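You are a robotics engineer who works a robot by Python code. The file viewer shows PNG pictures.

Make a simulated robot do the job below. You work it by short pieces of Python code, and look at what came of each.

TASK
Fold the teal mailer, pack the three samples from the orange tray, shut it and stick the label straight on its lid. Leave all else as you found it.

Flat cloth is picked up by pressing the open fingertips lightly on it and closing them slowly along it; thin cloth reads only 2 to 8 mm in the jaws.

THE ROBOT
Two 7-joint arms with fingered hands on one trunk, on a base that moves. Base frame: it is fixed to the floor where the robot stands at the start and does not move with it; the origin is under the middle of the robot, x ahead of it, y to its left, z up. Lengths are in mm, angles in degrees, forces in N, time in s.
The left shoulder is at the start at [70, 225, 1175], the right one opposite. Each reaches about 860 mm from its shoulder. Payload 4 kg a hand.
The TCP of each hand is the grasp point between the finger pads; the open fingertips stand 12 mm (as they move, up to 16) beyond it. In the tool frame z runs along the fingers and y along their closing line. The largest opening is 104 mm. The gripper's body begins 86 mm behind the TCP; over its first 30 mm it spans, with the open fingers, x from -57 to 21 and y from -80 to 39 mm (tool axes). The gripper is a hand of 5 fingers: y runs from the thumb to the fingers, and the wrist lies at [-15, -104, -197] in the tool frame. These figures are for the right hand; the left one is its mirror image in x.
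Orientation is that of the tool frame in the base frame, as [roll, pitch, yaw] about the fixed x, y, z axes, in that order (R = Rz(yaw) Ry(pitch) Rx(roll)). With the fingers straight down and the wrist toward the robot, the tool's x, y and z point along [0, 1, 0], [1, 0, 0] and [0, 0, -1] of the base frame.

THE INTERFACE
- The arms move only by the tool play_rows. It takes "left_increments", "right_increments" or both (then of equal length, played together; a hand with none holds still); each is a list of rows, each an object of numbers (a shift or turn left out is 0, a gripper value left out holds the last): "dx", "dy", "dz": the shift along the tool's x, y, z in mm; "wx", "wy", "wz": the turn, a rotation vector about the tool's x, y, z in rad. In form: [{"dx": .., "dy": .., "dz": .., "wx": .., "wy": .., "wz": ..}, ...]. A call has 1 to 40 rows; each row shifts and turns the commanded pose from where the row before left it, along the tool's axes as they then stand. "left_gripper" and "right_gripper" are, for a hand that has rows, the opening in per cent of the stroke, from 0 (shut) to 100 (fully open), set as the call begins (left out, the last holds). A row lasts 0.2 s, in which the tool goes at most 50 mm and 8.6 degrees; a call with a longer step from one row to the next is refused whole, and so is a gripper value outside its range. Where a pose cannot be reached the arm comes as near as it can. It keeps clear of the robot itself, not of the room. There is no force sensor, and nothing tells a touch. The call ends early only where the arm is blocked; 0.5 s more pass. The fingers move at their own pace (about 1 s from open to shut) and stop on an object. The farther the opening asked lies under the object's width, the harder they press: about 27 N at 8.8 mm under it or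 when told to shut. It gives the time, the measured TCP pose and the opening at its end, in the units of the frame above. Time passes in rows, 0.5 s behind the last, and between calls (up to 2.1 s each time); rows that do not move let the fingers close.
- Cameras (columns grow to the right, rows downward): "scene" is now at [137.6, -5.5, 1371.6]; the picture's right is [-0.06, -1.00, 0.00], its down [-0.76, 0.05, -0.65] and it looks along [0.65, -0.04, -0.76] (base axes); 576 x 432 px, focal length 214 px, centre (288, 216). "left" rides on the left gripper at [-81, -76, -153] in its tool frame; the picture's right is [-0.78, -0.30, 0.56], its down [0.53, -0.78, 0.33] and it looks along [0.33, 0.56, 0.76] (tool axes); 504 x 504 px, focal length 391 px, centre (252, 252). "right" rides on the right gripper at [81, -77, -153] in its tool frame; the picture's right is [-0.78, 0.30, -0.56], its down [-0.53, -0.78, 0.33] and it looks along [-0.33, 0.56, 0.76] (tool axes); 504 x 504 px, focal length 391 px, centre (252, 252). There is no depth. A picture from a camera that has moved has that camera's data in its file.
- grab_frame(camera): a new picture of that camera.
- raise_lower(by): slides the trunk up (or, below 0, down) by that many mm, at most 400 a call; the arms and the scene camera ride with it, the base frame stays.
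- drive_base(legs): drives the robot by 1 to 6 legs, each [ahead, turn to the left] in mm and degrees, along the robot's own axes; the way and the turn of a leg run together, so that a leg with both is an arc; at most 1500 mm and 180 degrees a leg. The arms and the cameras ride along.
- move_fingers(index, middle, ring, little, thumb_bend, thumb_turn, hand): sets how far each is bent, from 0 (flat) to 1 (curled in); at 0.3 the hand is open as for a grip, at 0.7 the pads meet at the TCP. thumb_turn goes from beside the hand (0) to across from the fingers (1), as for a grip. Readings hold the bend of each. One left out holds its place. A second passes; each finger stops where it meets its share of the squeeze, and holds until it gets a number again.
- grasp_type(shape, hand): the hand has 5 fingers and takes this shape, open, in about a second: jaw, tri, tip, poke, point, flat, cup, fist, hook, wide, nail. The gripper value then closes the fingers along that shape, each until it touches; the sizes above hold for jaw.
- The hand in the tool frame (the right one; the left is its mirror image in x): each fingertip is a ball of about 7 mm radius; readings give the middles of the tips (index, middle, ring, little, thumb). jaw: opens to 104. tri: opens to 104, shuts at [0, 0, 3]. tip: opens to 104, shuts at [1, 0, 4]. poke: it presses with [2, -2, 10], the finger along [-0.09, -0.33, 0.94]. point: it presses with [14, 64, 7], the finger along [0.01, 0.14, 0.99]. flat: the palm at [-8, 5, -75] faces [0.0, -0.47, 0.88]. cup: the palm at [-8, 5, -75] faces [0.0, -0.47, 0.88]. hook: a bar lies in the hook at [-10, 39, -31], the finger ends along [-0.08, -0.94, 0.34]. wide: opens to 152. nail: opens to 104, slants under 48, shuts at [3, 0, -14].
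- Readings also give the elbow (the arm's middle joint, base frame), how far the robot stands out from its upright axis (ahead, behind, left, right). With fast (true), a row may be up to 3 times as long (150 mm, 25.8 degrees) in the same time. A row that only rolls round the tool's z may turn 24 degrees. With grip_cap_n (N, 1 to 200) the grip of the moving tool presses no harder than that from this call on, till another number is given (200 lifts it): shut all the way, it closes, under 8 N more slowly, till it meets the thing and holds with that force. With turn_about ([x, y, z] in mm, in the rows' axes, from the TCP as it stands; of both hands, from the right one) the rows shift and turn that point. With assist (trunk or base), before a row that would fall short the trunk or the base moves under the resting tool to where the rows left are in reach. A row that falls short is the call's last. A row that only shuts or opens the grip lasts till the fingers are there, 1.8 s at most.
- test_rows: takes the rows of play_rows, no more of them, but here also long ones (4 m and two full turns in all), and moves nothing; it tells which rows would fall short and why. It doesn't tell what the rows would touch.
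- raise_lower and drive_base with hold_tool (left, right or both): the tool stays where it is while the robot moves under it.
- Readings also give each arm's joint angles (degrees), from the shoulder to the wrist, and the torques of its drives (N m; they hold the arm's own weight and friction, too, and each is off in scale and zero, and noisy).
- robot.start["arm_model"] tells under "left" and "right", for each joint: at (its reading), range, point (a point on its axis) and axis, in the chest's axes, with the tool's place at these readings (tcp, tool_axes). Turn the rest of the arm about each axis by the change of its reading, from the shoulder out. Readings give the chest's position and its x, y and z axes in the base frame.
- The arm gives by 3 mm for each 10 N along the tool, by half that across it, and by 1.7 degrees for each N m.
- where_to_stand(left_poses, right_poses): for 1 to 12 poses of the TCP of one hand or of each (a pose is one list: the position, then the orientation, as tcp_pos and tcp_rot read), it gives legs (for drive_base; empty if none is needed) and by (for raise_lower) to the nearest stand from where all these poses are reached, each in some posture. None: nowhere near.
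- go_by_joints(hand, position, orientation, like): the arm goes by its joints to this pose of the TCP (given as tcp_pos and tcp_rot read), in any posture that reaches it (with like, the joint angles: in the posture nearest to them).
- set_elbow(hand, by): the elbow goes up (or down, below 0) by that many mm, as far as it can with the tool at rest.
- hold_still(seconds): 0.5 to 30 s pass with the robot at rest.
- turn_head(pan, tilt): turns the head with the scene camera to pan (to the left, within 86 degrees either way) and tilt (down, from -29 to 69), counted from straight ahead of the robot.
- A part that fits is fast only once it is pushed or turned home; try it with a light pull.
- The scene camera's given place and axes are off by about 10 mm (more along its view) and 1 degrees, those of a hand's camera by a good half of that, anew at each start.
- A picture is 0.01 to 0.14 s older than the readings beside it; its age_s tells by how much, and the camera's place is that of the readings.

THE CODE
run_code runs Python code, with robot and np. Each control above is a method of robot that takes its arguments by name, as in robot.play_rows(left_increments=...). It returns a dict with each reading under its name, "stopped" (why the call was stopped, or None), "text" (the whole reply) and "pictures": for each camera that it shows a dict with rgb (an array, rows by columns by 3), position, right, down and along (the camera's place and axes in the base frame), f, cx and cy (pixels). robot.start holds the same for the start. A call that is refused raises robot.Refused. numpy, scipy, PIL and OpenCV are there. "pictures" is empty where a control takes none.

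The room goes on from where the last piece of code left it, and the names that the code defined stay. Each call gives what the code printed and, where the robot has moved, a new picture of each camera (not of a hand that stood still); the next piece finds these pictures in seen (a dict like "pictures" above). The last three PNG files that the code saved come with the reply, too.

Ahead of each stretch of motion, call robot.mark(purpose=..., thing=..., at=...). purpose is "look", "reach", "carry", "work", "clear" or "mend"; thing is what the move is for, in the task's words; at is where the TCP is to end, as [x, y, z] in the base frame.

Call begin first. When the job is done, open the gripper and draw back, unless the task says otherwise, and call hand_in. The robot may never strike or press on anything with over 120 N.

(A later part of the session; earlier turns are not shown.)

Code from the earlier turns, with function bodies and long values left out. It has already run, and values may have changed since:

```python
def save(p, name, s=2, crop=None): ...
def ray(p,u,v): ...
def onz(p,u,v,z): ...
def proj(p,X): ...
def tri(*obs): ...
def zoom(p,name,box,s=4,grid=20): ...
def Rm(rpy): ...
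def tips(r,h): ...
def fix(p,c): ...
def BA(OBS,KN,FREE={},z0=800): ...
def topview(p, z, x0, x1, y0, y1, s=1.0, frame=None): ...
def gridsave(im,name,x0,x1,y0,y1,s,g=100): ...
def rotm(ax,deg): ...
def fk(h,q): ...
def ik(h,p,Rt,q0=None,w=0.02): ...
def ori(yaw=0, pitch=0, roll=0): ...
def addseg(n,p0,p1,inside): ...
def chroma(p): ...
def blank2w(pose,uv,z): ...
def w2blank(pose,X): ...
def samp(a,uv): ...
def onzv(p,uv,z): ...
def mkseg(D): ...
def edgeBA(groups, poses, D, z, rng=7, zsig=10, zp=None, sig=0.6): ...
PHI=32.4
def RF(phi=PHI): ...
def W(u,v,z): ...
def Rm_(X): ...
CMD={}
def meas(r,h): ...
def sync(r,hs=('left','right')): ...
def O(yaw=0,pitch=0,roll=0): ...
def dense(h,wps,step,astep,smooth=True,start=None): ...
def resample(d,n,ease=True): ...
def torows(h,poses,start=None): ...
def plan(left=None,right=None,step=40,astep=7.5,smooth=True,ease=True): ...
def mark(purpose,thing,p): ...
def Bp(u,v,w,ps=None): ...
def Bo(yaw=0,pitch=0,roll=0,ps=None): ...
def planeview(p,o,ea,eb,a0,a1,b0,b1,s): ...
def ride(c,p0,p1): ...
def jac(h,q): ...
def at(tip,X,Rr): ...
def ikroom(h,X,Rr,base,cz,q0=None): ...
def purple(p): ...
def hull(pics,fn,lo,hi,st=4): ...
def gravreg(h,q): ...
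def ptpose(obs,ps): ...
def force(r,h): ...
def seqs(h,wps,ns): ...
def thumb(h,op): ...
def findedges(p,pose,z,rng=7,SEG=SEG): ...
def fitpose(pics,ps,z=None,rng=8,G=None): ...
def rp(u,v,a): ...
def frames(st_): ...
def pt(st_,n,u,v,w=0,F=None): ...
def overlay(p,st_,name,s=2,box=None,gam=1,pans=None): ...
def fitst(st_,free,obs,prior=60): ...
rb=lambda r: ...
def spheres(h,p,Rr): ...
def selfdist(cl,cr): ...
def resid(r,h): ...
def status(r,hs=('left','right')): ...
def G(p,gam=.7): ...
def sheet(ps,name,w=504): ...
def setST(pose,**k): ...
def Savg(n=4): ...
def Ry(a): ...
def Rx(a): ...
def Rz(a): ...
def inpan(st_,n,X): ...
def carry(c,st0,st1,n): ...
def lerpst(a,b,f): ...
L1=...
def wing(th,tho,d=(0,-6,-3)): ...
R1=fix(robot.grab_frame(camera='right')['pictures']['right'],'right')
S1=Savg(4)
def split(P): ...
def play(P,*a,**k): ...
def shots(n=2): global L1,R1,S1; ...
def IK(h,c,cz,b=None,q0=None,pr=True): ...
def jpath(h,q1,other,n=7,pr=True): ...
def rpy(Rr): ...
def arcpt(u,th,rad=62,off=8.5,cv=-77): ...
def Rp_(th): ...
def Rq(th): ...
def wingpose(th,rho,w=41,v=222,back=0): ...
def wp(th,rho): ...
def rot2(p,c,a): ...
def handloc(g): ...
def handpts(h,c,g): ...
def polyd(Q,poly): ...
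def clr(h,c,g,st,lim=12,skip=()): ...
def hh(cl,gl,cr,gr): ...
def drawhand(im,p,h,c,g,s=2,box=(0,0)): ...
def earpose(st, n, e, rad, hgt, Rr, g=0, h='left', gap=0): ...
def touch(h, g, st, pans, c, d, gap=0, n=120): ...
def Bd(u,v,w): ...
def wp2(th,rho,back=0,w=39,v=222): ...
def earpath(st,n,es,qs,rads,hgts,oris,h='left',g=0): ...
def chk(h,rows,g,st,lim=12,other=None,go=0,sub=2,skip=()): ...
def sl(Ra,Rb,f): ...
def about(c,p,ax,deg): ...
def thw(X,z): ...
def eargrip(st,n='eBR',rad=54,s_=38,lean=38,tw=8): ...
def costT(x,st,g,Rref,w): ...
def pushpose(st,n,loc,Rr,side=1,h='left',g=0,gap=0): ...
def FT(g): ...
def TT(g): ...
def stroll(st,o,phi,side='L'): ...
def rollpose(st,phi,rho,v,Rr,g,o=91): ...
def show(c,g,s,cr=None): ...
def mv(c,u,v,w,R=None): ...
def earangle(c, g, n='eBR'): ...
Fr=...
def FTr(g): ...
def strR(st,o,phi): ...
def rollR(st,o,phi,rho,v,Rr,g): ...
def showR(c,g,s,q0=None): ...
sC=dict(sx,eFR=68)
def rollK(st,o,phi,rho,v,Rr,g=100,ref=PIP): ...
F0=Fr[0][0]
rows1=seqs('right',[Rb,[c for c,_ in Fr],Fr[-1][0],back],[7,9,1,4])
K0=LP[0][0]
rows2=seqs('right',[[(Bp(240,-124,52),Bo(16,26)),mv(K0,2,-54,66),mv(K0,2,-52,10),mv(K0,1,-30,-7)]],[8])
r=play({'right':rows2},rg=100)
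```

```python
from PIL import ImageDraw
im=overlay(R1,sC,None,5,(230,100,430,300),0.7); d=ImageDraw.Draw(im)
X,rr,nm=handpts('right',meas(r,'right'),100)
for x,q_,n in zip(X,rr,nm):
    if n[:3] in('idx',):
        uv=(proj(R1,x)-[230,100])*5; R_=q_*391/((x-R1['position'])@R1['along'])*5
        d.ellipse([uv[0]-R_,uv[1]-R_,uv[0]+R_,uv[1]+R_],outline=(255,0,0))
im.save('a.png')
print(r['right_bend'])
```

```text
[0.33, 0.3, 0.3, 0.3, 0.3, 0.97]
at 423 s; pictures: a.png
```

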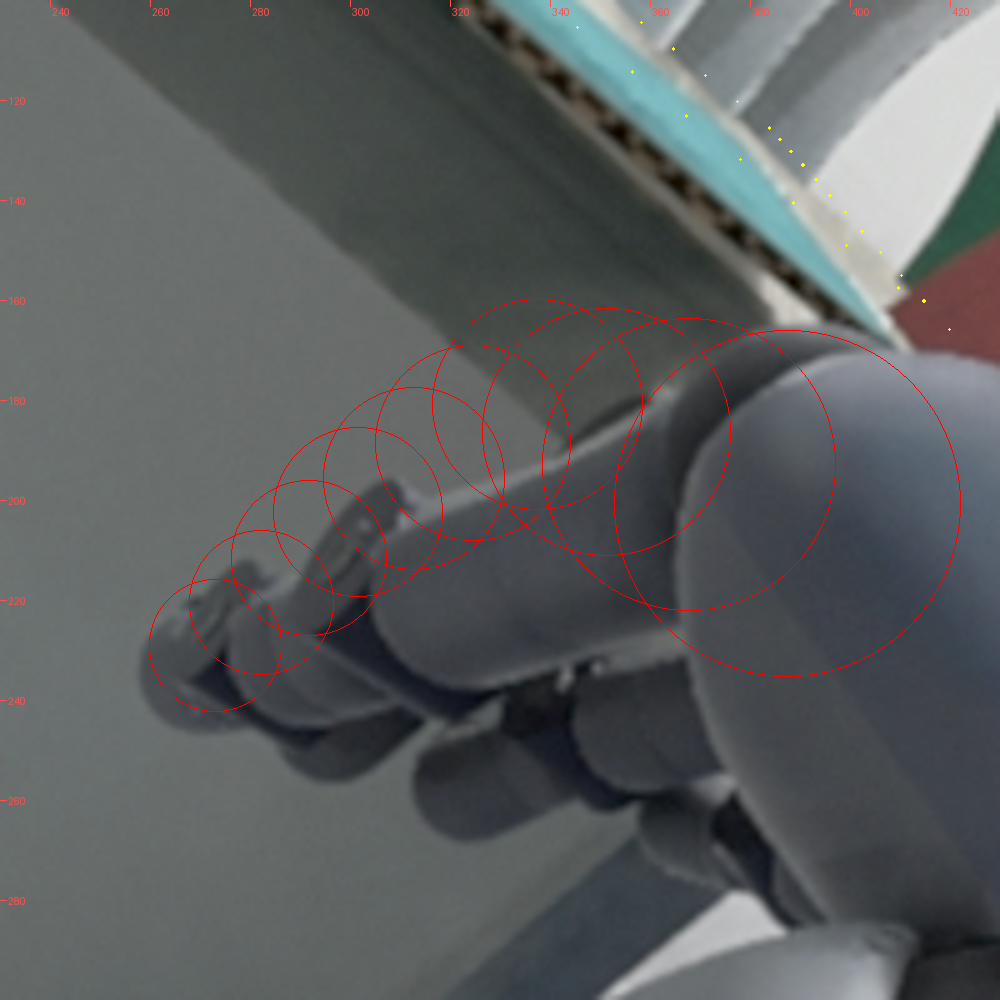

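```python
cm=meas(r,'right')
def ontool(p,px,py,c,x0=6):
    d=p['along']+(px-p['cx'])/p['f']*p['right']+(py-p['cy'])/p['f']*p['down']
    o=c[1].T@(p['position']-c[0]); d=c[1].T@d; t=(x0-o[0])/d[0]; return (o+t*d).round(1)
for n,px in [('mcp',(387,200)),('pip',(313,221)),('dip',(283,230)),('tip',(270,233)),('backprox1',(360,181)),('backprox2',(315,201)),('thip',(222,458)),('thtip',(200,475)),('thmcp',(300,420))]: print(n,ontool(R1,*px,cm,6 if n[:2]!='th' else 0))
print(handloc, handloc.__wrapped__ if hasattr(handloc,'__wrapped__') else '')
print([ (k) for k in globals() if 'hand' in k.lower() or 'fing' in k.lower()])
```

```text
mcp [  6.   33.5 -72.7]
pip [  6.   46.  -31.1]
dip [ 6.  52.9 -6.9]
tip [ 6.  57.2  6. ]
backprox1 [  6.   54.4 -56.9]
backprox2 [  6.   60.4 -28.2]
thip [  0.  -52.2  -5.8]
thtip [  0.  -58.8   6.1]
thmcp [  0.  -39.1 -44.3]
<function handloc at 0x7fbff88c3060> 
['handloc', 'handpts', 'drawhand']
at 423 s; pictures: none, as the robot has not moved
```

```python
for lab,pp in [('shut',[(290,260),(252,293),(238,313)]),('g31',[(303,228),(268,257),(254,283)])]:
    print(lab,[ontool(R1,*px,cm,6) for px in pp])
print([(n,np.round(p).tolist()) for p,r_,n in handloc(31) if n[:3] in('idx',)])
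_handloc_old=handloc if '_handloc_old' not in globals() else _handloc_old
def handloc(g):
    f=g/100; L=[x for x in _handloc_old(g) if x[2][:3] not in('idx','mid','rin','lit')]
    tipsO={'idx':(6,59,4),'mid':(-11,59,4),'ring':(-28,60,0),'lit':(-43,57,-19)}; tipsS={'idx':(6,7,4),'mid':(-11,7,4),'ring':(-27,8,0),'lit':(-42,10,-12)}
    M={'idx':(6,33,-73),'mid':(-11,33,-74),'ring':(-27,32,-76),'lit':(-42,28,-78)}
    for n in M:
        T=np.array(tipsS[n])*(1-f)+np.array(tipsO[n])*f+[0,0,2*np.sin(np.pi*f)]; m=np.array(M[n],float); d=T-m; nr=np.array([0,d[2],-d[1]])/np.hypot(d[1],d[2])
        P=m+d*0.55+nr*(3+10*(1-f)); D=m+d*0.84+nr*(2+5*(1-f))
        for k,(a,b,ra,rb) in enumerate([(m,P,12,10.5),(P,D,10.5,8.5),(D,T,8.5,7)]):
            for j in range(3): L.append((a+(b-a)*j/3,ra+(rb-ra)*j/3,n+str(k)))
        L.append((T,7,n+'T'))
    return L
for g in (0,31,100): print(g,[(n,np.round(p).tolist()) for p,r_,n in handloc(g) if n[:3]=='idx'][::3])
```

```text
shut [array([  6. ,  27.7, -21.8]), array([ 6. , 17.9,  2.8]), array([6. , 8.8, 9.9])]
g31 [array([  6. ,  45.1, -24.7]), array([ 6. , 38.1, -0.8]), array([ 6. , 24.2,  4.3])]
[('idx0', [6.0, 33.0, -73.0]), ('idx0', [6.0, 38.0, -59.0]), ('idx0', [6.0, 43.0, -45.0]), ('idx1', [6.0, 48.0, -31.0]), ('idx1', [6.0, 45.0, -23.0]), ('idx1', [6.0, 42.0, -15.0]), ('idx2', [6.0, 39.0, -8.0]), ('idx2', [6.0, 34.0, -3.0]), ('idx2', [6.0, 28.0, 3.0]), ('idxT', [6.0, 23.0, 8.0])]
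0 [('idx0', [6.0, 33.0, -73.0]), ('idx1', [6.0, 31.0, -26.0]), ('idx2', [6.0, 18.0, -6.0]), ('idxT', [6.0, 7.0, 4.0])]
31 [('idx0', [6.0, 33.0, -73.0]), ('idx1', [6.0, 37.0, -29.0]), ('idx2', [6.0, 30.0, -6.0]), ('idxT', [6.0, 23.0, 6.0])]
100 [('idx0', [6.0, 33.0, -73.0]), ('idx1', [6.0, 50.0, -32.0]), ('idx2', [6.0, 57.0, -9.0]), ('idxT', [6.0, 59.0, 4.0])]
at 423 s; pictures: none, as the robot has not moved
```

```python
def rollR(st,o,phi,rho,v,Rr,g,d0=80):
    s=strR(st,o,phi); nrm=frames(s)['iR'][0][:,2]
    return touch('right',g,s,['iR'],at(FTr(g),pt(s,'iR',206+rho,v,-d0),Rr),nrm),s
LP=[]; q=r['right_joint angles']
for o,phi,rho,v,y,p in [(2.5,0,36,-52,12,26),(14,0,36,-51,14,27),(28,0,36,-47,22,28),(44,0,38,-43,35,27),(60,0,41,-40,49,24),(75,0,44,-37,61,19),(90,5,45,-33,72,14),(91,35,45,-28,80,10),(91,65,45,-24,86,5)]:
    c,s_=rollR(sC,o,phi,rho,v,Bo(y,p),100); q=showR(c,100,s_,q); LP.append((c,s_)); print('    tips room',[Rm_(c[0]+c[1]@np.array(x)).round().astype(int).tolist() for x in ([6,59,4],[-11,59,4],[-28,60,0],[-43,57,-19])])
print(inpan(sC,'base',CMD['right'][0]))
```

```text
2.5 0.0 tcp [ 261. -104.  -64.] th [ 272. -156.  -93.] idx [244. -52. -42.] inpanel [242. -52. -47.] {'iR': (0, 'ring0')} 267
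right [-5, 43, -70, 80, -85, -47, 136] e 0.0 elbow [ 578   58 1103] wrist [428 155 849]
    tips room [[391, 388, 739], [408, 389, 739], [425, 390, 743], [441, 380, 759]]
14 0.0 tcp [ 267. -102.  -32.] th [ 279. -153.  -62.] idx [248. -51.  -8.] inpanel [242. -51. -39.] {'iR': (0, 'mid0')} 265
right [-7, 48, -68, 88, -85, -47, 134] e 0.0 elbow [ 600   53 1123] wrist [440 155 878]
    tips room [[395, 389, 773], [412, 390, 773], [429, 391, 777], [445, 382, 792]]
28 0.0 tcp [270. -95.   1.] th [ 290. -143.  -30.] idx [245. -47.  25.] inpanel [242. -47. -36.] {'iR': (0, 'idx0')} 258
right [-4, 55, -70, 94, -89, -42, 136] e 0.0 elbow [ 628   62 1153] wrist [470 166 907]
    tips room [[393, 393, 806], [409, 397, 806], [426, 400, 810], [443, 393, 825]]
44 0.0 tcp [264. -84.  44.] th [ 293. -127.   14.] idx [227. -43.  67.] inpanel [244. -43. -26.] {'iR': (0, 'idx0')} 238
right [4, 64, -74, 101, -96, -32, 141] e 0.0 elbow [ 658   82 1195] wrist [502 198 953]
    tips room [[376, 400, 848], [391, 407, 848], [407, 414, 852], [425, 411, 867]]
60 0.0 tcp [241. -72.  82.] th [ 282. -107.   55.] idx [195. -40. 103.] inpanel [247. -40. -13.] {'iR': (0, 'idx1')} 207
right [21, 69, -85, 107, -104, -19, 149] e 0.1 elbow [ 675  115 1231] wrist [ 512  246 1001]
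    tips room [[345, 407, 884], [358, 418, 884], [371, 429, 888], [389, 431, 904]]
75 0.0 tcp [217. -59. 107.] th [266. -86.  84.] idx [164. -37. 122.] inpanel [250. -37. -10.] {'iR': (0, 'idxT')} 179
right [52, 68, -112, 110, -108, -11, 157] e 0.2 elbow [ 677  173 1264] wrist [ 502  298 1040]
    tips room [[314, 415, 903], [324, 428, 903], [335, 441, 907], [351, 448, 924]]
90 5.0 tcp [184. -45. 120.] th [239. -63. 103.] idx [127. -33. 131.] inpanel [251. -33. -10.] {'iR': (0, 'idxT')} 145
right [79, 56, -137, 110, -107, -9, 164] e 0.2 elbow [ 652  258 1304] wrist [ 473  351 1067]
    tips room [[278, 424, 912], [285, 439, 912], [293, 454, 916], [306, 465, 934]]
91 35.0 tcp [158. -32. 121.] th [216. -42. 107.] idx [ 99. -28. 127.] inpanel [251. -28. -10.] {'iR': (0, 'idxT')} 117
right [88, 42, -147, 107, -108, -11, 172] e 1.3 elbow [ 607  323 1333] wrist [ 443  390 1078]
    tips room [[251, 433, 908], [256, 449, 908], [261, 465, 912], [272, 477, 930]]
91 65.0 tcp [138. -22. 110.] th [197. -26. 102.] idx [ 79. -24. 111.] inpanel [251. -24. -10.] {'iR': (0, 'idxT')} 93
right [89, 34, -147, 104, -105, -6, 172] e 6.7 elbow [ 573  355 1336] wrist [ 408  414 1080]
    tips room [[232, 440, 892], [235, 456, 892], [238, 473, 896], [246, 487, 915]]
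[ 264.15508227 -129.88823966  -80.54872327]
at 423 s; pictures: none, as the robot has not moved
```

```python
LP=[rollR(sC,o,phi,rho,v,Bo(y,p),100) for o,phi,rho,v,y,p in [(2.5,0,36,-48,12,26),(14,0,36,-47,14,27),(28,0,36,-45,22,28),(44,0,38,-42,35,27),(60,0,41,-39,49,24),(75,0,44,-36,61,19),(90,3,45,-33,72,14)]]
K0=LP[0][0]
rows3=seqs('right',[[mv(K0,0,-8,-12),mv(K0,0,0,-5)],[c for c,_ in LP]],[2,14])
t=play({'right':rows3},test=True); assert 'short' not in t['text']
mark('work','right side panel of the teal mailer',LP[-1][0][0])
r=play({'right':rows3}); status(r,['left']); shots(); s_=LP[-1][1]; overlay(S1,s_,'a.png',5,(170,140,370,300)); overlay(L1,s_,'b.png',2,None,0.7); overlay(R1,s_,'c.png',2,None,0.7)
```

```text
16 rows: every row is in reach
right fingertips at the last pose, as now bent (base frame): [[507.0, -13.0, 908.0], [524.0, -6.0, 910.0], [540.0, -5.0, 914.0], [556.0, -10.0, 931.0], [525.0, -122.0, 883.0]]
t 426.9 stopped None chest z 1358.0 tilt [-0.001 -0.001]
  right room [332.4 402.5 899.2] err [-2.  -0.8 -1.9] aerr [-0.3  0.1  0.1] F [-1.4  1.7 -2.5] open 103.7 elbow [ 655  252 1296] q [75, 58, -132, 110, -118, -7, 174]
t 426.9 stopped None chest z 1358.0 tilt [-0.001 -0.001]
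  left room [ 98.2 473.5 793.8] err [3.5 1.3 7.8] aerr [ 0.2 -0.2  0.2] F [-1.9 -0.5 17.7] open 0.0 elbow [-200  414 1221] q [64, 29, -123, 81, 122, -13, -68]
at 427 s; pictures: scene, right, a.png, b.png, c.png
```

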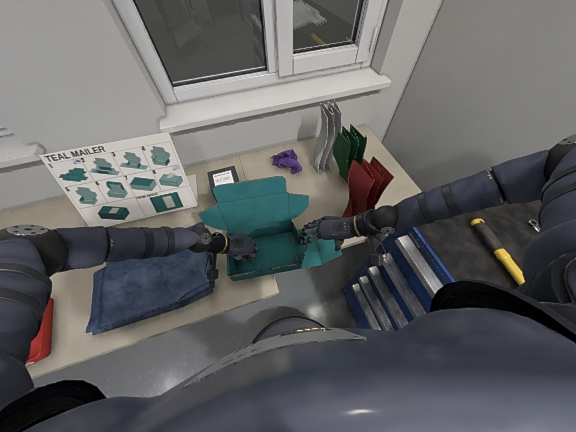

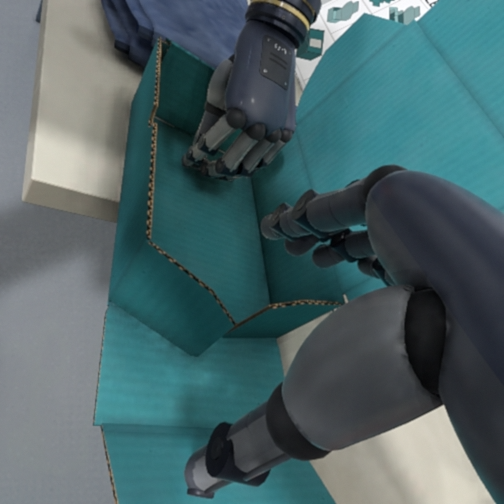

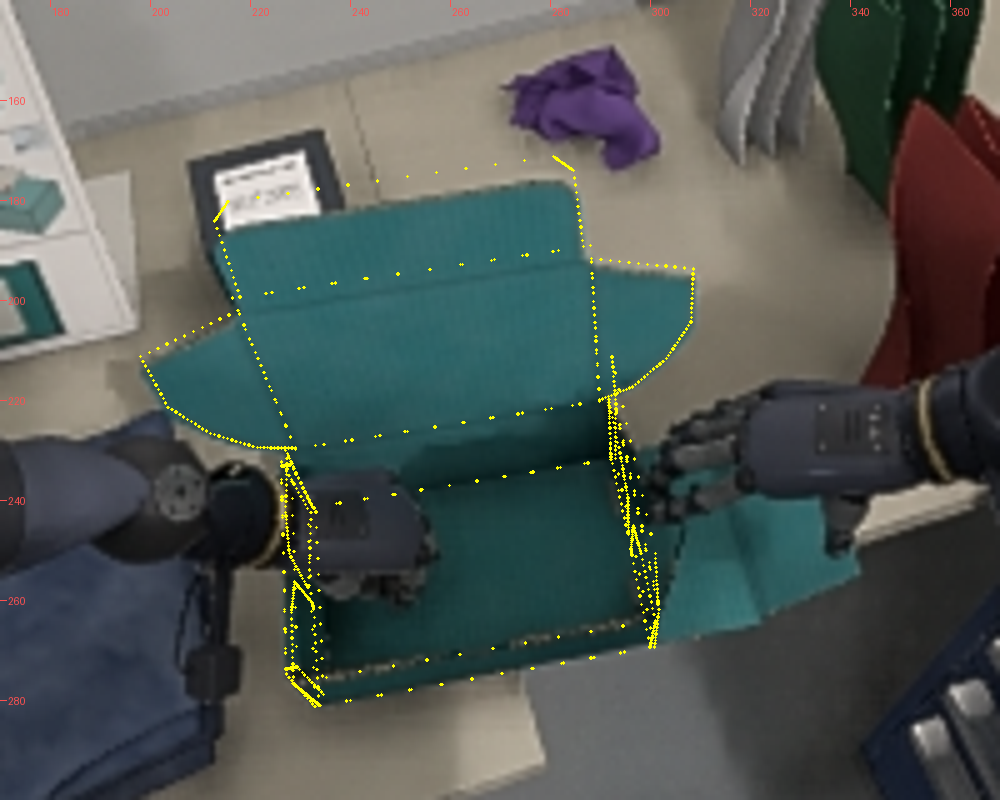

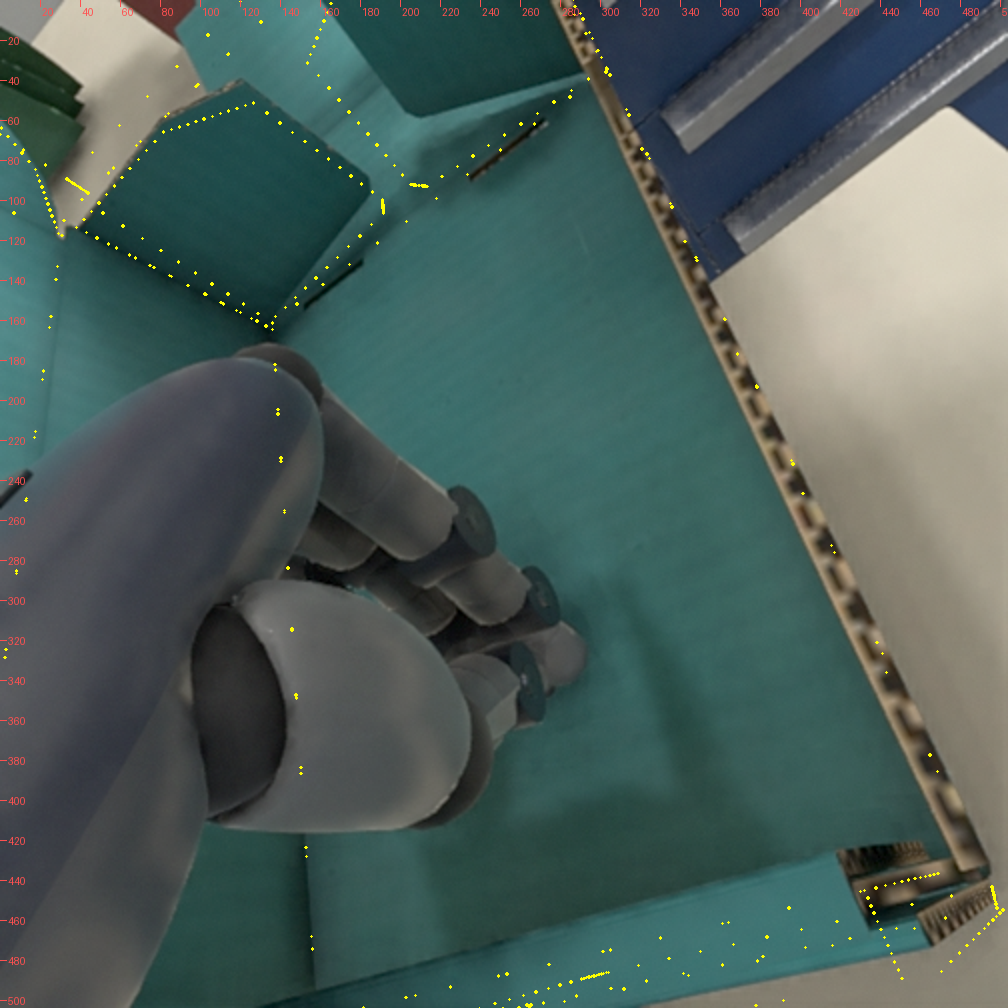

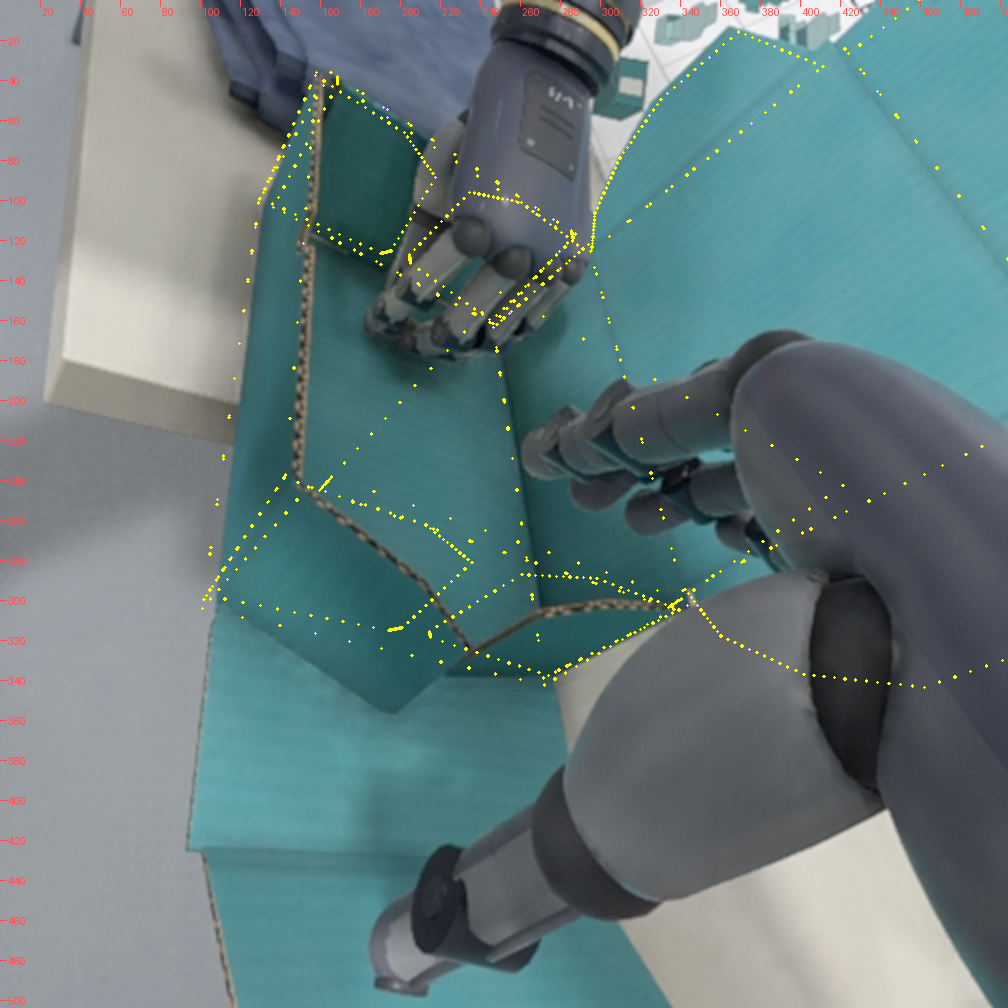

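```python
s0=dict(sC,oR=5,tR=12,iR=12)
obs=[(R1,('oR',199,-77,0),(94,425)),(R1,('front',117.5,-153,0),(149,242)),(R1,('front',-117.5,-153,0),(161,39)),(R1,('eFR',190,-135,0),(236,325)),(R1,('eFR',190,-82,0),(197,357)),(R1,('base',119,-77,0),(108,303)),(R1,('eBR',165,149,0),(270,305)),(R1,('oR',121,77,0),(277,338)),
(S1,('iR',280,-70.6,0),(342,254.5)),(S1,('oR',199,-77,0),(321.5,265)),(S1,('wR',177,275,0),(309.5,195)),(S1,('wL',-177,275,0),(198.8,214)),
(L1,('base',115.3,-24.5,1.5),(235,89.5)),(L1,('base',115.3,-55.5,1.5),(272,60)),(L1,('base',115.3,24.5,1.5),(181,131)),(L1,('base',115.3,55.5,1.5),(152,153))]
s1=fitst(s0,['u','v','a','front','back','eBR','eFR','oR','tR','iR'],obs)
overlay(R1,s1,'c.png',2,None,0.7); overlay(S1,s1,'a.png',8,(270,200,370,290))
```

```text
{'u': 158.2, 'v': 477.3, 'a': -8.0, 'front': 86.0, 'back': 95.3, 'eBR': 77.7, 'eFR': 63.6, 'oR': 4.0, 'tR': 16.4, 'iR': 16.3} res [ 0.4  0.6  0.3 -1.   0.2 -0.3 -1.5  0.  -1.4 -1.2 -1.7  1.  12.1 -0.4
 -1.8  5.6  0.   0.   0.8 -0.9  1.8  7.3 -1.2  7.4 -1.   0.8 -0.4  1.7
  0.2 -0.7 -0.7 -0. ]
at 427 s; pictures: c.png, a.png
```

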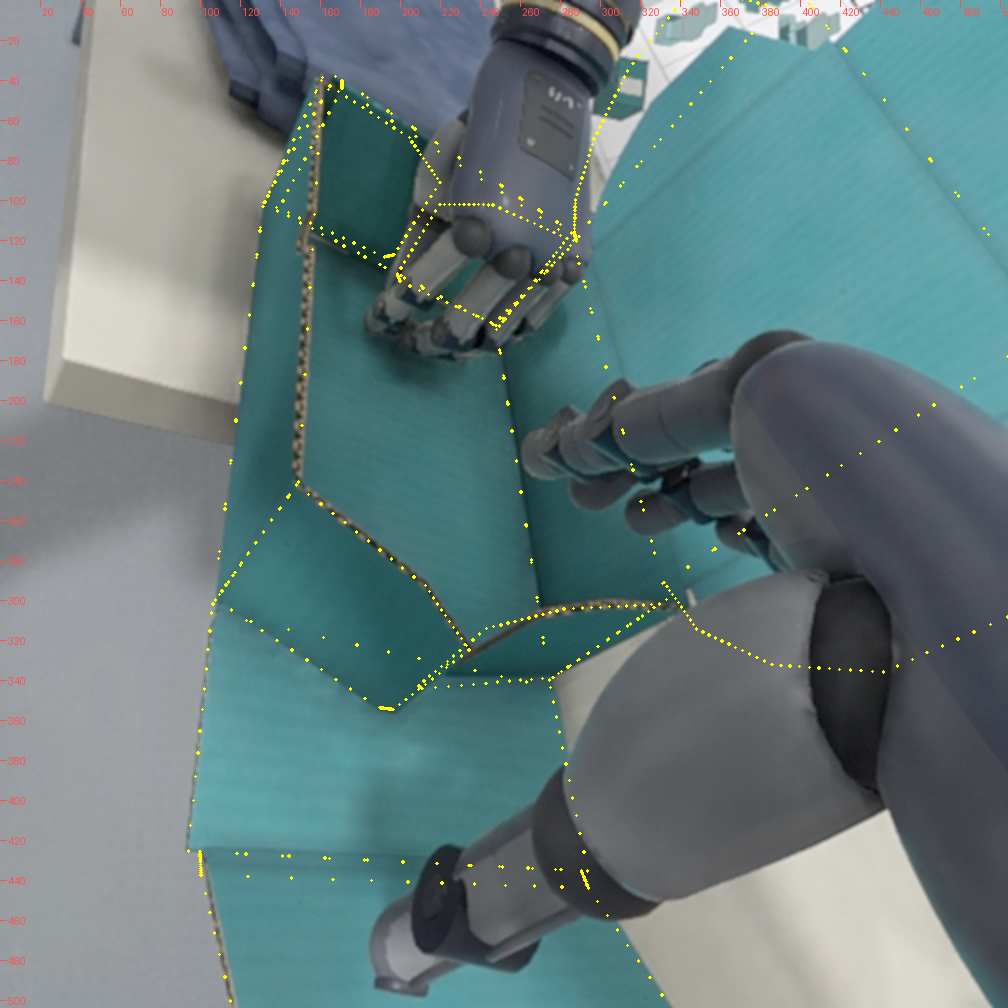

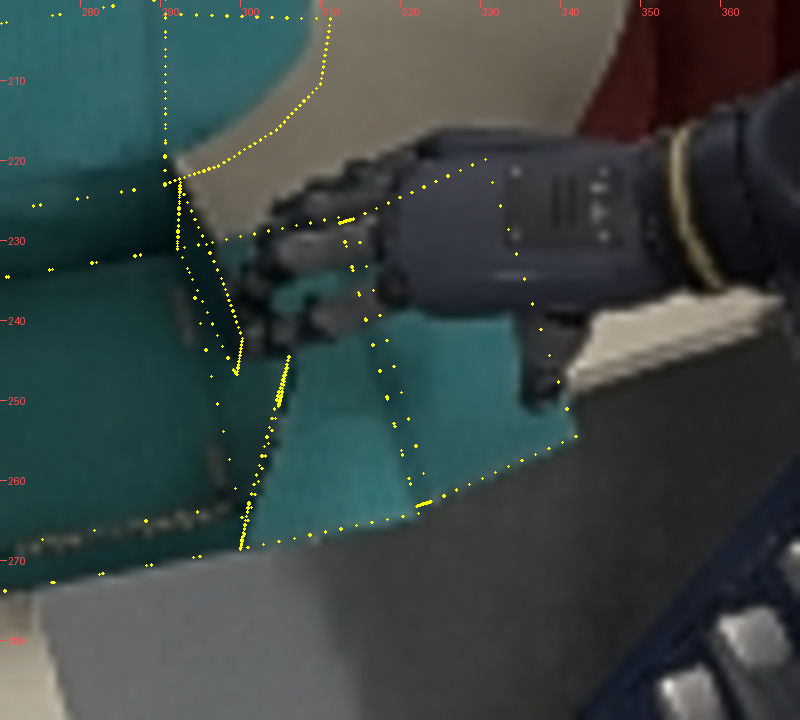

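```python
sC=dict(s1,back=84,u=158,v=476.5,tR=16.5,iR=16.5); pose=np.array([*W(sC['u'],sC['v'],0)[:2],sC['a']+PHI])
def liftR(st,o,phi,rad,v,Rr,g,d0=70):
    s=strR(st,o,phi); nrm=frames(s)['oR'][0][:,2]
    return touch('right',g,s,['oR','tR','iR'],at(FTr(g),pt(s,'oR',121+rad,v,-d0),Rr),nrm),s
LP=[]; q=r['right_joint angles']
for o,rad,v,y,p in [(4,58,-52,14,26),(15,52,-52,16,28),(30,46,-50,26,30),(45,46,-46,42,30),(60,50,-42,56,27),(75,54,-38,68,22),(91,56,-35,76,18)]:
    c,s_=liftR(sC,o,33,rad,v,Bo(y,p),100); q=showR(c,100,s_,q); LP.append((c,s_)); print('    on outer',inpan(s_,'oR',c[0]+c[1]@FTr(100)).round(),'tips room',[Rm_(c[0]+c[1]@np.array(x)).round().astype(int).tolist() for x in ([6,59,4],[-11,59,4],[-28,60,0],[-43,57,-19],[0,-60,2])])
```

```text
4 33.0 tcp [ 201. -104.  -66.] th [ 214. -155.  -95.] idx [182. -52. -44.] inpanel [156. -52. -27.] {'oR': (0, 'idx0'), 'tR': (2, 'mid0'), 'iR': (2, 'mid0')} 209
right [14, 38, -99, 80, -68, -61, 133] e 0.0 elbow [ 563  138 1093] wrist [377 168 846]
    on outer [179. -52. -48.] tips room [[331, 400, 737], [348, 401, 737], [365, 402, 741], [381, 393, 757], [348, 293, 687]]
15 33.0 tcp [ 203. -102.  -52.] th [ 217. -152.  -83.] idx [182. -52. -28.] inpanel [154. -52. -19.] {'oR': (0, 'idx0'), 'tR': (4, 'mid0'), 'iR': (4, 'mid0')} 205
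right [9, 41, -91, 82, -75, -57, 132] e 0.0 elbow [ 573  116 1097] wrist [385 166 854]
    on outer [173. -52. -42.] tips room [[331, 400, 753], [348, 402, 753], [365, 403, 757], [381, 394, 773], [352, 296, 699]]
30 33.0 tcp [207. -95. -33.] th [ 229. -140.  -66.] idx [178. -50.  -7.] inpanel [154. -50. -10.] {'oR': (0, 'idx0'), 'tR': (2, 'idx0'), 'iR': (6, 'idx0')} 197
right [10, 46, -90, 85, -86, -50, 137] e 0.0 elbow [ 596  116 1117] wrist [422 178 866]
    on outer [167. -50. -35.] tips room [[328, 402, 774], [344, 407, 774], [360, 412, 778], [378, 405, 793], [365, 305, 716]]
45 33.0 tcp [208. -81.  -8.] th [ 242. -119.  -40.] idx [168. -46.  18.] inpanel [161. -46.   3.] {'oR': (0, 'idx1'), 'tR': (0, 'idx1'), 'iR': (1, 'idx0')} 183
right [21, 52, -97, 87, -101, -40, 149] e 0.0 elbow [ 624  146 1152] wrist [471 219 892]
    on outer [167. -46. -20.] tips room [[318, 408, 799], [332, 417, 799], [347, 426, 803], [366, 424, 818], [381, 325, 742]]
60 33.0 tcp [204. -67.  15.] th [247. -97. -15.] idx [156. -42.  38.] inpanel [170. -42.   8.] {'oR': (0, 'idx2'), 'tR': (1, 'idx1'), 'iR': (3, 'idx1')} 169
right [39, 54, -113, 89, -112, -33, 161] e 0.1 elbow [ 637  195 1190] wrist [496 270 924]
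    on outer [171. -42. -11.] tips room [[306, 413, 819], [318, 426, 819], [330, 438, 823], [348, 441, 838], [390, 346, 767]]
75 33.0 tcp [199. -53.  31.] th [250. -74.   6.] idx [145. -38.  50.] inpanel [174. -38.   7.] {'oR': (0, 'idxT'), 'tR': (5, 'idx1'), 'iR': (9, 'idx1')} 157
right [59, 50, -132, 90, -118, -30, 172] e 0.1 elbow [ 630  256 1231] wrist [503 323 956]
    on outer [175. -38. -10.] tips room [[296, 419, 831], [304, 433, 831], [313, 448, 835], [330, 456, 851], [395, 368, 788]]
91 33.0 tcp [187. -43.  42.] th [242. -57.  20.] idx [130. -35.  56.] inpanel [175. -35.   6.] {'eFR': (3, 'idxT'), 'oR': (0, 'idxT'), 'tR': (8, 'idx2')} 142
right [72, 42, -147, 91, -112, -30, 172] e 3.9 elbow [ 603  310 1264] wrist [489 357 979]
    on outer [177. -35. -10.] tips room [[282, 424, 837], [288, 440, 837], [295, 455, 841], [309, 466, 858], [390, 387, 802]]
at 427 s; pictures: none, as the robot has not moved
```

```python
LP=[liftR(sC,o,33,rad,v,Bo(y,p),100) for o,rad,v,y,p in [(4,58,-52,12,26),(15,54,-53,12,28),(30,48,-54,16,30),(45,47,-49,33,30),(60,50,-43,51,27),(75,54,-38,65,22),(91,56,-35,74,18)]]
for c,s_ in LP: print(s_['oR'],[Rm_(c[0]+c[1]@np.array(x)).round().astype(int).tolist() for x in ([6,59,4],[-11,59,4],[-28,60,0],[-43,57,-19])])
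K0=LP[0][0]; cr=CMD['right']
rowsA=seqs('right',[[(Bp(204,-110,100),Bo(42,20)),mv(K0,2,-56,100,Bo(16,26)),mv(K0,1,-54,20),mv(K0,0,-12,-12),mv(K0,0,0,-5)]],[13])
chk('right',rowsA,100,sC,12,CMD['left'])
CMD['right']=rowsA[-1]; rowsB=seqs('right',[[c for c,_ in LP]],[13])
def tipat(u,v,h,y,p,g): return at(FTr(g),Bp(u,v,h),Bo(y,p))
def thumbat(u,v,h,y,p,g): return at(TT(g),Bp(u,v,h),Bo(y,p))
Q=[tipat(132,-33,86,77,27,45),tipat(122,-30,107,80,34,45),tipat(100,-28,106,83,35,45),thumbat(131.5,-18,62,86,32,45),thumbat(131,-16,58,90,15,45),thumbat(131,-15,50,93,0,45),thumbat(131,-15,42,94,0,45)]
for c,(o,phi) in zip(Q,[(80,40),(68,56),(76,66),(90,78),(90,107),(90,133),(90,139)]): showR(c,45,strR(sC,o,phi),q)
CMD['right']=rowsB[-1]; rowsC=seqs('right',[Q],[12]); CMD['right']=cr
t=play({'right':rowsA+rowsB+rowsC},test=True)
```

```text
4 [[331, 400, 737], [348, 401, 737], [365, 401, 741], [381, 391, 757]]
15 [[333, 398, 756], [350, 400, 756], [367, 400, 760], [382, 389, 775]]
30 [[328, 398, 777], [345, 400, 777], [362, 402, 781], [378, 392, 796]]
45 [[320, 404, 798], [335, 411, 798], [351, 418, 802], [370, 413, 817]]
60 [[306, 412, 819], [319, 424, 819], [332, 435, 823], [351, 437, 838]]
75 [[296, 419, 831], [305, 433, 831], [315, 447, 835], [331, 454, 851]]
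91 [[282, 424, 837], [289, 439, 837], [296, 455, 841], [310, 465, 858]]
0 [188 -58 117] {} (151, 'idx0', 'idxT') wrist [ 473  327 1061]
1 [195 -81 109] {} (163, 'idx0', 'idxT') wrist [ 466  274 1048]
2 [ 202 -104  102] {} (178, 'idx0', 'idxT') wrist [ 454  224 1034]
3 [ 203 -121   85] {} (186, 'idx0', 'idxT') wrist [ 435  187 1012]
4 [ 203 -136   66] {} (194, 'idx0', 'idxT') wrist [413 156 987]
5 [ 202 -151   46] {} (204, 'idx0', 'idxT') wrist [390 128 961]
6 [ 201 -160   24] {'table': (-11, 'thT')} (212, 'idx0', 'idxT') wrist [373 114 936]
7 [ 201 -159   -1] {'table': (-36, 'thT')} (214, 'idx1', 'idxT') wrist [369 113 911]
8 [ 201 -159  -26] {'table': (-61, 'thT')} (217, 'idx1', 'idxT') wrist [365 113 886]
9 [ 200 -154  -49] {'table': (-84, 'thT')} (220, 'idx1', 'idxT') wrist [362 118 863]
10 [ 200 -134  -64] {'table': (-99, 'thT')} (216, 'idx1', 'idx2') wrist [365 138 848]
11 [ 199 -114  -75] {'table': (-110, 'thT')} (213, 'idx1', 'idx1') wrist [367 158 837]
12 [ 199 -104  -71] {'oR': (4, 'idx0'), 'tR': (6, 'mid0'), 'iR': (7, 'mid0'), 'table': (-108, 'thT')} (210, 'idx1', 'idx1') wrist [368 167 842]
80 40.0 tcp [162. -34.  78.] th [188. -40.  59.] idx [132. -33.  86.] inpanel [209. -33.   0.] {'eFR': (8, 'idxT'), 'oR': (1, 'midT'), 'tR': (-6, 'midT'), 'iR': (-8, 'idx2')} 142
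right [74, 42, -147, 93, -113, -37, 172] e 8.3 elbow [ 605  311 1271] wrist [484 360 989]
68 56.0 tcp [151. -29.  95.] th [174. -33.  74.] idx [122. -30. 107.] inpanel [244. -30.   7.] {'iR': (-9, 'mid2')} 135
right [73, 42, -147, 92, -116, -44, 172] e 17.1 elbow [ 602  312 1268] wrist [485 361 984]
76 66.0 tcp [129. -25.  93.] th [152. -28.  72.] idx [100. -28. 106.] inpanel [250. -28.   4.] {'oR': (3, 'thT'), 'tR': (3, 'thT'), 'iR': (-8, 'mid2')} 113
right [73, 38, -147, 91, -115, -45, 172] e 20.2 elbow [ 586  326 1263] wrist [467 373 980]
90 78.0 tcp [107. -16.  82.] th [132. -18.  62.] idx [ 78. -20.  93.] inpanel [246. -20.  -2.] {'eFR': (4, 'thT'), 'oR': (1, 'thT'), 'tR': (9, 'th2'), 'iR': (-8, 'idxT')} 88
right [74, 33, -147, 89, -113, -41, 172] e 23.6 elbow [ 565  343 1262] wrist [442 392 981]
90 107.0 tcp [102. -16.  70.] th [131. -16.  58.] idx [ 71. -22.  73.] inpanel [251. -22.  -4.] {'eFR': (3, 'thT'), 'oR': (0, 'thT'), 'tR': (7, 'th2'), 'iR': (-6, 'idxT')} 77
right [80, 28, -147, 93, -109, -20, 172] e 18.6 elbow [ 544  367 1290] wrist [ 400  417 1019]
90 133.0 tcp [100. -17.  54.] th [131. -15.  50.] idx [ 70. -24.  49.] inpanel [261. -24.  -7.] {'eFR': (3, 'thT'), 'oR': (-1, 'thT'), 'tR': (2, 'th1'), 'iR': (-3, 'idxT')} 65
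right [63, 35, -113, 90, -81, 23, 128] e 0.0 elbow [ 568  322 1223] wrist [ 360  452 1033]
90 139.0 tcp [100. -17.  46.] th [131. -15.  42.] idx [ 70. -25.  41.] inpanel [265. -25.  -8.] {'eFR': (3, 'thT'), 'oR': (-1, 'thT'), 'tR': (1, 'th1'), 'iR': (-2, 'idxT')} 65
right [61, 35, -112, 88, -79, 24, 124] e 0.0 elbow [ 565  320 1216] wrist [ 360  453 1025]
44 rows: right hand would fall short: row 31, 33, 34, 36 (row 31: joint 3, 7 at its end (1 is at the shoulder); short by 8.0 mm and 2.0 degrees; another posture of the arm reaches the last pose; with assist the robot looks for a place from which the rows are in reach)
right fingertips at the last pose, as now bent (base frame): [[484.0, 74.0, 856.0], [499.0, 82.0, 856.0], [514.0, 88.0, 859.0], [531.0, 88.0, 877.0], [538.0, -29.0, 832.0]]
at 427 s; pictures: scene
```

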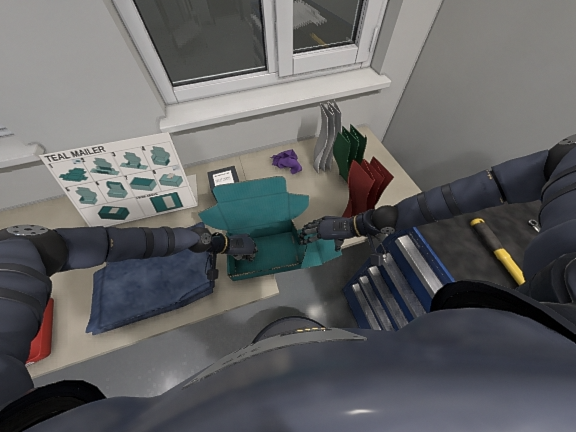

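```python
LP=[liftR(sC,o,33,rad,v,Bo(y,p),100) for o,rad,v,y,p in [(4,58,-52,12,26),(15,54,-53,12,28),(30,48,-54,16,30),(45,47,-49,32,30),(60,50,-42,48,27),(75,54,-35,60,23),(91,56,-28,68,20)]]
K0=LP[0][0]
CMD['right']=rowsA[-1]; rowsB=seqs('right',[[c for c,_ in LP]],[13])
Q=[tipat(134,-24,88,67,26,45),tipat(124,-20,110,66,32,45),tipat(102,-16,110,67,33,45),thumbat(131.5,-28,62,71,31,45),thumbat(131,-22,58,82,15,45),thumbat(131,-17,50,91,0,45),thumbat(131,-15,42,94,0,45)]
for c,(o,phi) in zip(Q,[(86,45),(72,60),(78,74),(90,88),(90,116),(90,137),(90,141)]): showR(c,45,strR(sC,o,phi),q)
CMD['right']=rowsB[-1]; rowsC=seqs('right',[Q],[12]); CMD['right']=cr
t=play({'right':rowsA[1::2]+[rowsA[-1]]+rowsB+rowsC},test=True)
```

```text
86 45.0 tcp [164. -30.  80.] th [188. -40.  62.] idx [134. -24.  88.] inpanel [202. -24. -10.] {'oR': (3, 'idxT'), 'tR': (0, 'idxT'), 'iR': (1, 'idxT')} 144
right [65, 50, -132, 97, -111, -28, 168] e 0.1 elbow [ 632  265 1251] wrist [478 344 993]
72 60.0 tcp [153. -26.  99.] th [175. -36.  79.] idx [124. -20. 110.] inpanel [241. -20.  -5.] {'iR': (-5, 'idxT')} 137
right [64, 51, -130, 97, -113, -33, 169] e 0.1 elbow [ 634  260 1248] wrist [477 340 992]
78 74.0 tcp [131. -22.  98.] th [153. -31.  78.] idx [102. -16. 110.] inpanel [247. -16.  -9.] {'oR': (6, 'thT'), 'tR': (6, 'thT'), 'iR': (-1, 'idxT')} 115
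right [63, 48, -129, 96, -111, -33, 168] e 0.1 elbow [ 623  272 1240] wrist [459 349 988]
90 88.0 tcp [108. -20.  82.] th [132. -28.  62.] idx [ 79. -16.  93.] inpanel [244. -16.  -8.] {'eFR': (4, 'thT'), 'oR': (1, 'thT'), 'tR': (8, 'th2'), 'iR': (-2, 'idxT')} 89
right [64, 42, -132, 92, -112, -32, 170] e 0.1 elbow [ 600  297 1235] wrist [439 368 978]
90 116.0 tcp [102. -18.  70.] th [131. -22.  58.] idx [ 71. -20.  73.] inpanel [250. -20. -11.] {'eFR': (3, 'thT'), 'oR': (0, 'thT'), 'tR': (7, 'th2'), 'iR': (0, 'midT')} 77
right [80, 29, -147, 93, -104, -22, 172] e 3.3 elbow [ 548  364 1287] wrist [ 405  413 1016]
90 137.0 tcp [100. -18.  54.] th [131. -17.  50.] idx [ 69. -24.  49.] inpanel [260. -24. -11.] {'eFR': (3, 'thT'), 'oR': (-1, 'thT'), 'tR': (2, 'th1'), 'iR': (1, 'idxT')} 66
right [83, 21, -147, 93, -103, -5, 172] e 8.8 elbow [ 508  390 1301] wrist [ 356  436 1034]
90 141.0 tcp [100. -17.  46.] th [131. -15.  42.] idx [ 70. -25.  41.] inpanel [265. -25. -10.] {'eFR': (3, 'thT'), 'oR': (-1, 'thT'), 'tR': (2, 'th1'), 'iR': (0, 'idxT')} 65
right [61, 35, -112, 88, -79, 24, 124] e 0.0 elbow [ 565  320 1216] wrist [ 360  453 1025]
40 rows: right hand would fall short: row 37, 40 (row 37: joint 3, 7 at its end (1 is at the shoulder); short by 5.0 mm and 5.0 degrees; another posture of the arm reaches the last pose; with assist the robot looks for a place from which the rows are in reach)
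right fingertips at the last pose, as now bent (base frame): [[478.0, 73.0, 822.0], [492.0, 82.0, 821.0], [507.0, 91.0, 825.0], [522.0, 95.0, 844.0], [540.0, -27.0, 824.0]]
at 427 s; pictures: scene
```

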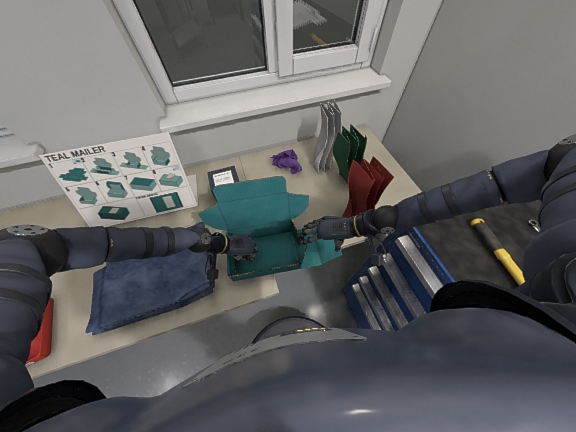

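```python
def thumbat(u,v,h,y,p,g,ro=0): return at(TT(g),Bp(u,v,h),Bo(y,p,ro))
def tipat(u,v,h,y,p,g,ro=0): return at(FTr(g),Bp(u,v,h),Bo(y,p,ro))
for name,tail in [('a',[(131,-24,58,75,15,0),(131,-20,50,80,0,0),(131,-15,42,92,0,0)]),('b',[(131,-22,58,78,15,-10),(131,-15,50,88,0,-18),(131,-10,42,95,0,-20)]),('c',[(131,-22,58,76,15,8),(131,-15,50,85,0,12),(131,-10,42,94,0,12)])]:
    Q2=Q[:4]+[thumbat(u,v,h,y,p,45,ro) for u,v,h,y,p,ro in tail]
    CMD['right']=rowsB[-1]; rowsC=seqs('right',[Q2],[12]); CMD['right']=cr
    print(name); t=play({'right':rowsA[1::2]+[rowsA[-1]]+rowsB[::2]+rowsC},test=True)
```

```text
a
37 rows: every row is in reach
right fingertips at the last pose, as now bent (base frame): [[481.0, 76.0, 822.0], [495.0, 84.0, 821.0], [511.0, 92.0, 825.0], [525.0, 96.0, 844.0], [539.0, -27.0, 823.0]]
b
37 rows: every row is in reach
right fingertips at the last pose, as now bent (base frame): [[481.0, 75.0, 820.0], [495.0, 84.0, 825.0], [508.0, 91.0, 835.0], [516.0, 92.0, 858.0], [544.0, -25.0, 823.0]]
c
38 rows: right hand would fall short: row 31, 33, 36, 37 (row 31: joint 3, 7 at its end (1 is at the shoulder); short by 4.0 mm and 5.0 degrees; another posture of the arm reaches the last pose; with assist the robot looks for a place from which the rows are in reach)
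right fingertips at the last pose, as now bent (base frame): [[483.0, 76.0, 824.0], [497.0, 85.0, 819.0], [512.0, 93.0, 820.0], [530.0, 99.0, 835.0], [544.0, -25.0, 824.0]]
at 427 s; pictures: scene
```

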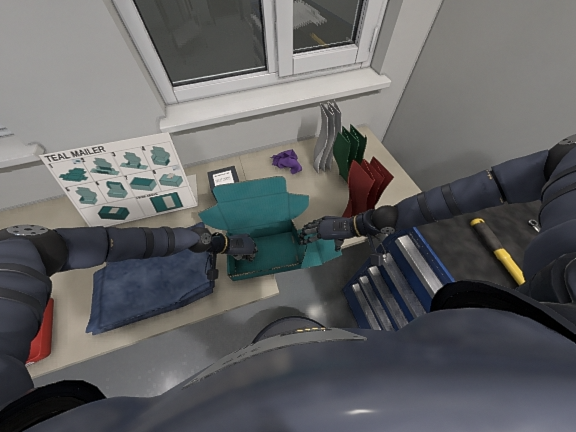

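```python
mark('mend','right side panel of the teal mailer, which slid off the fingers',rowsA[-1][0])
H7=(CMD['left'][0]+[0,0,-3],CMD['left'][1])
r=play({'right':rowsA,'left':seqs('left',[H7],[3])+[H7]*(len(rowsA)-3)},quiet=True)
mark('work','right side wall of the teal mailer',rowsB[-1][0])
r=play({'right':rowsB}); status(r,['left']); shots(); s_=LP[-1][1]; overlay(S1,s_,'a.png',5,(170,140,370,300)); overlay(L1,s_,'b.png',2,None,0.7); overlay(R1,s_,'c.png',2,None,0.7)
print(r['right_fingertips'])
```

```text
t 434.0 stopped None chest z 1356.8 tilt [-0.0014 -0.0012]
  right room [335.4 407.8 818.7] err [ 0.3  0.3 -2. ] aerr [ 0.1 -0.1 -0.2] F [ 1.4  0.2 -2.1] open 102.8 elbow [ 631  252 1232] q [58, 51, -126, 92, -119, -23, 172]
t 434.0 stopped None chest z 1356.8 tilt [-0.0014 -0.0012]
  left room [ 97.5 474.5 793. ] err [ 2.9  2.3 10. ] aerr [ 0.2 -0.2  0.2] F [-3.9 -0.  24. ] open 0.0 elbow [-203  413 1220] q [64, 29, -123, 80, 122, -13, -68]
[[6.2, 55.9, 4.1], [-10.9, 60.3, 3.8], [-28.3, 60.3, -0.1], [-42.6, 56.8, -18.6], [-0.2, -59.3, 1.6]]
at 434 s; pictures: scene, right, a.png, b.png, c.png
```

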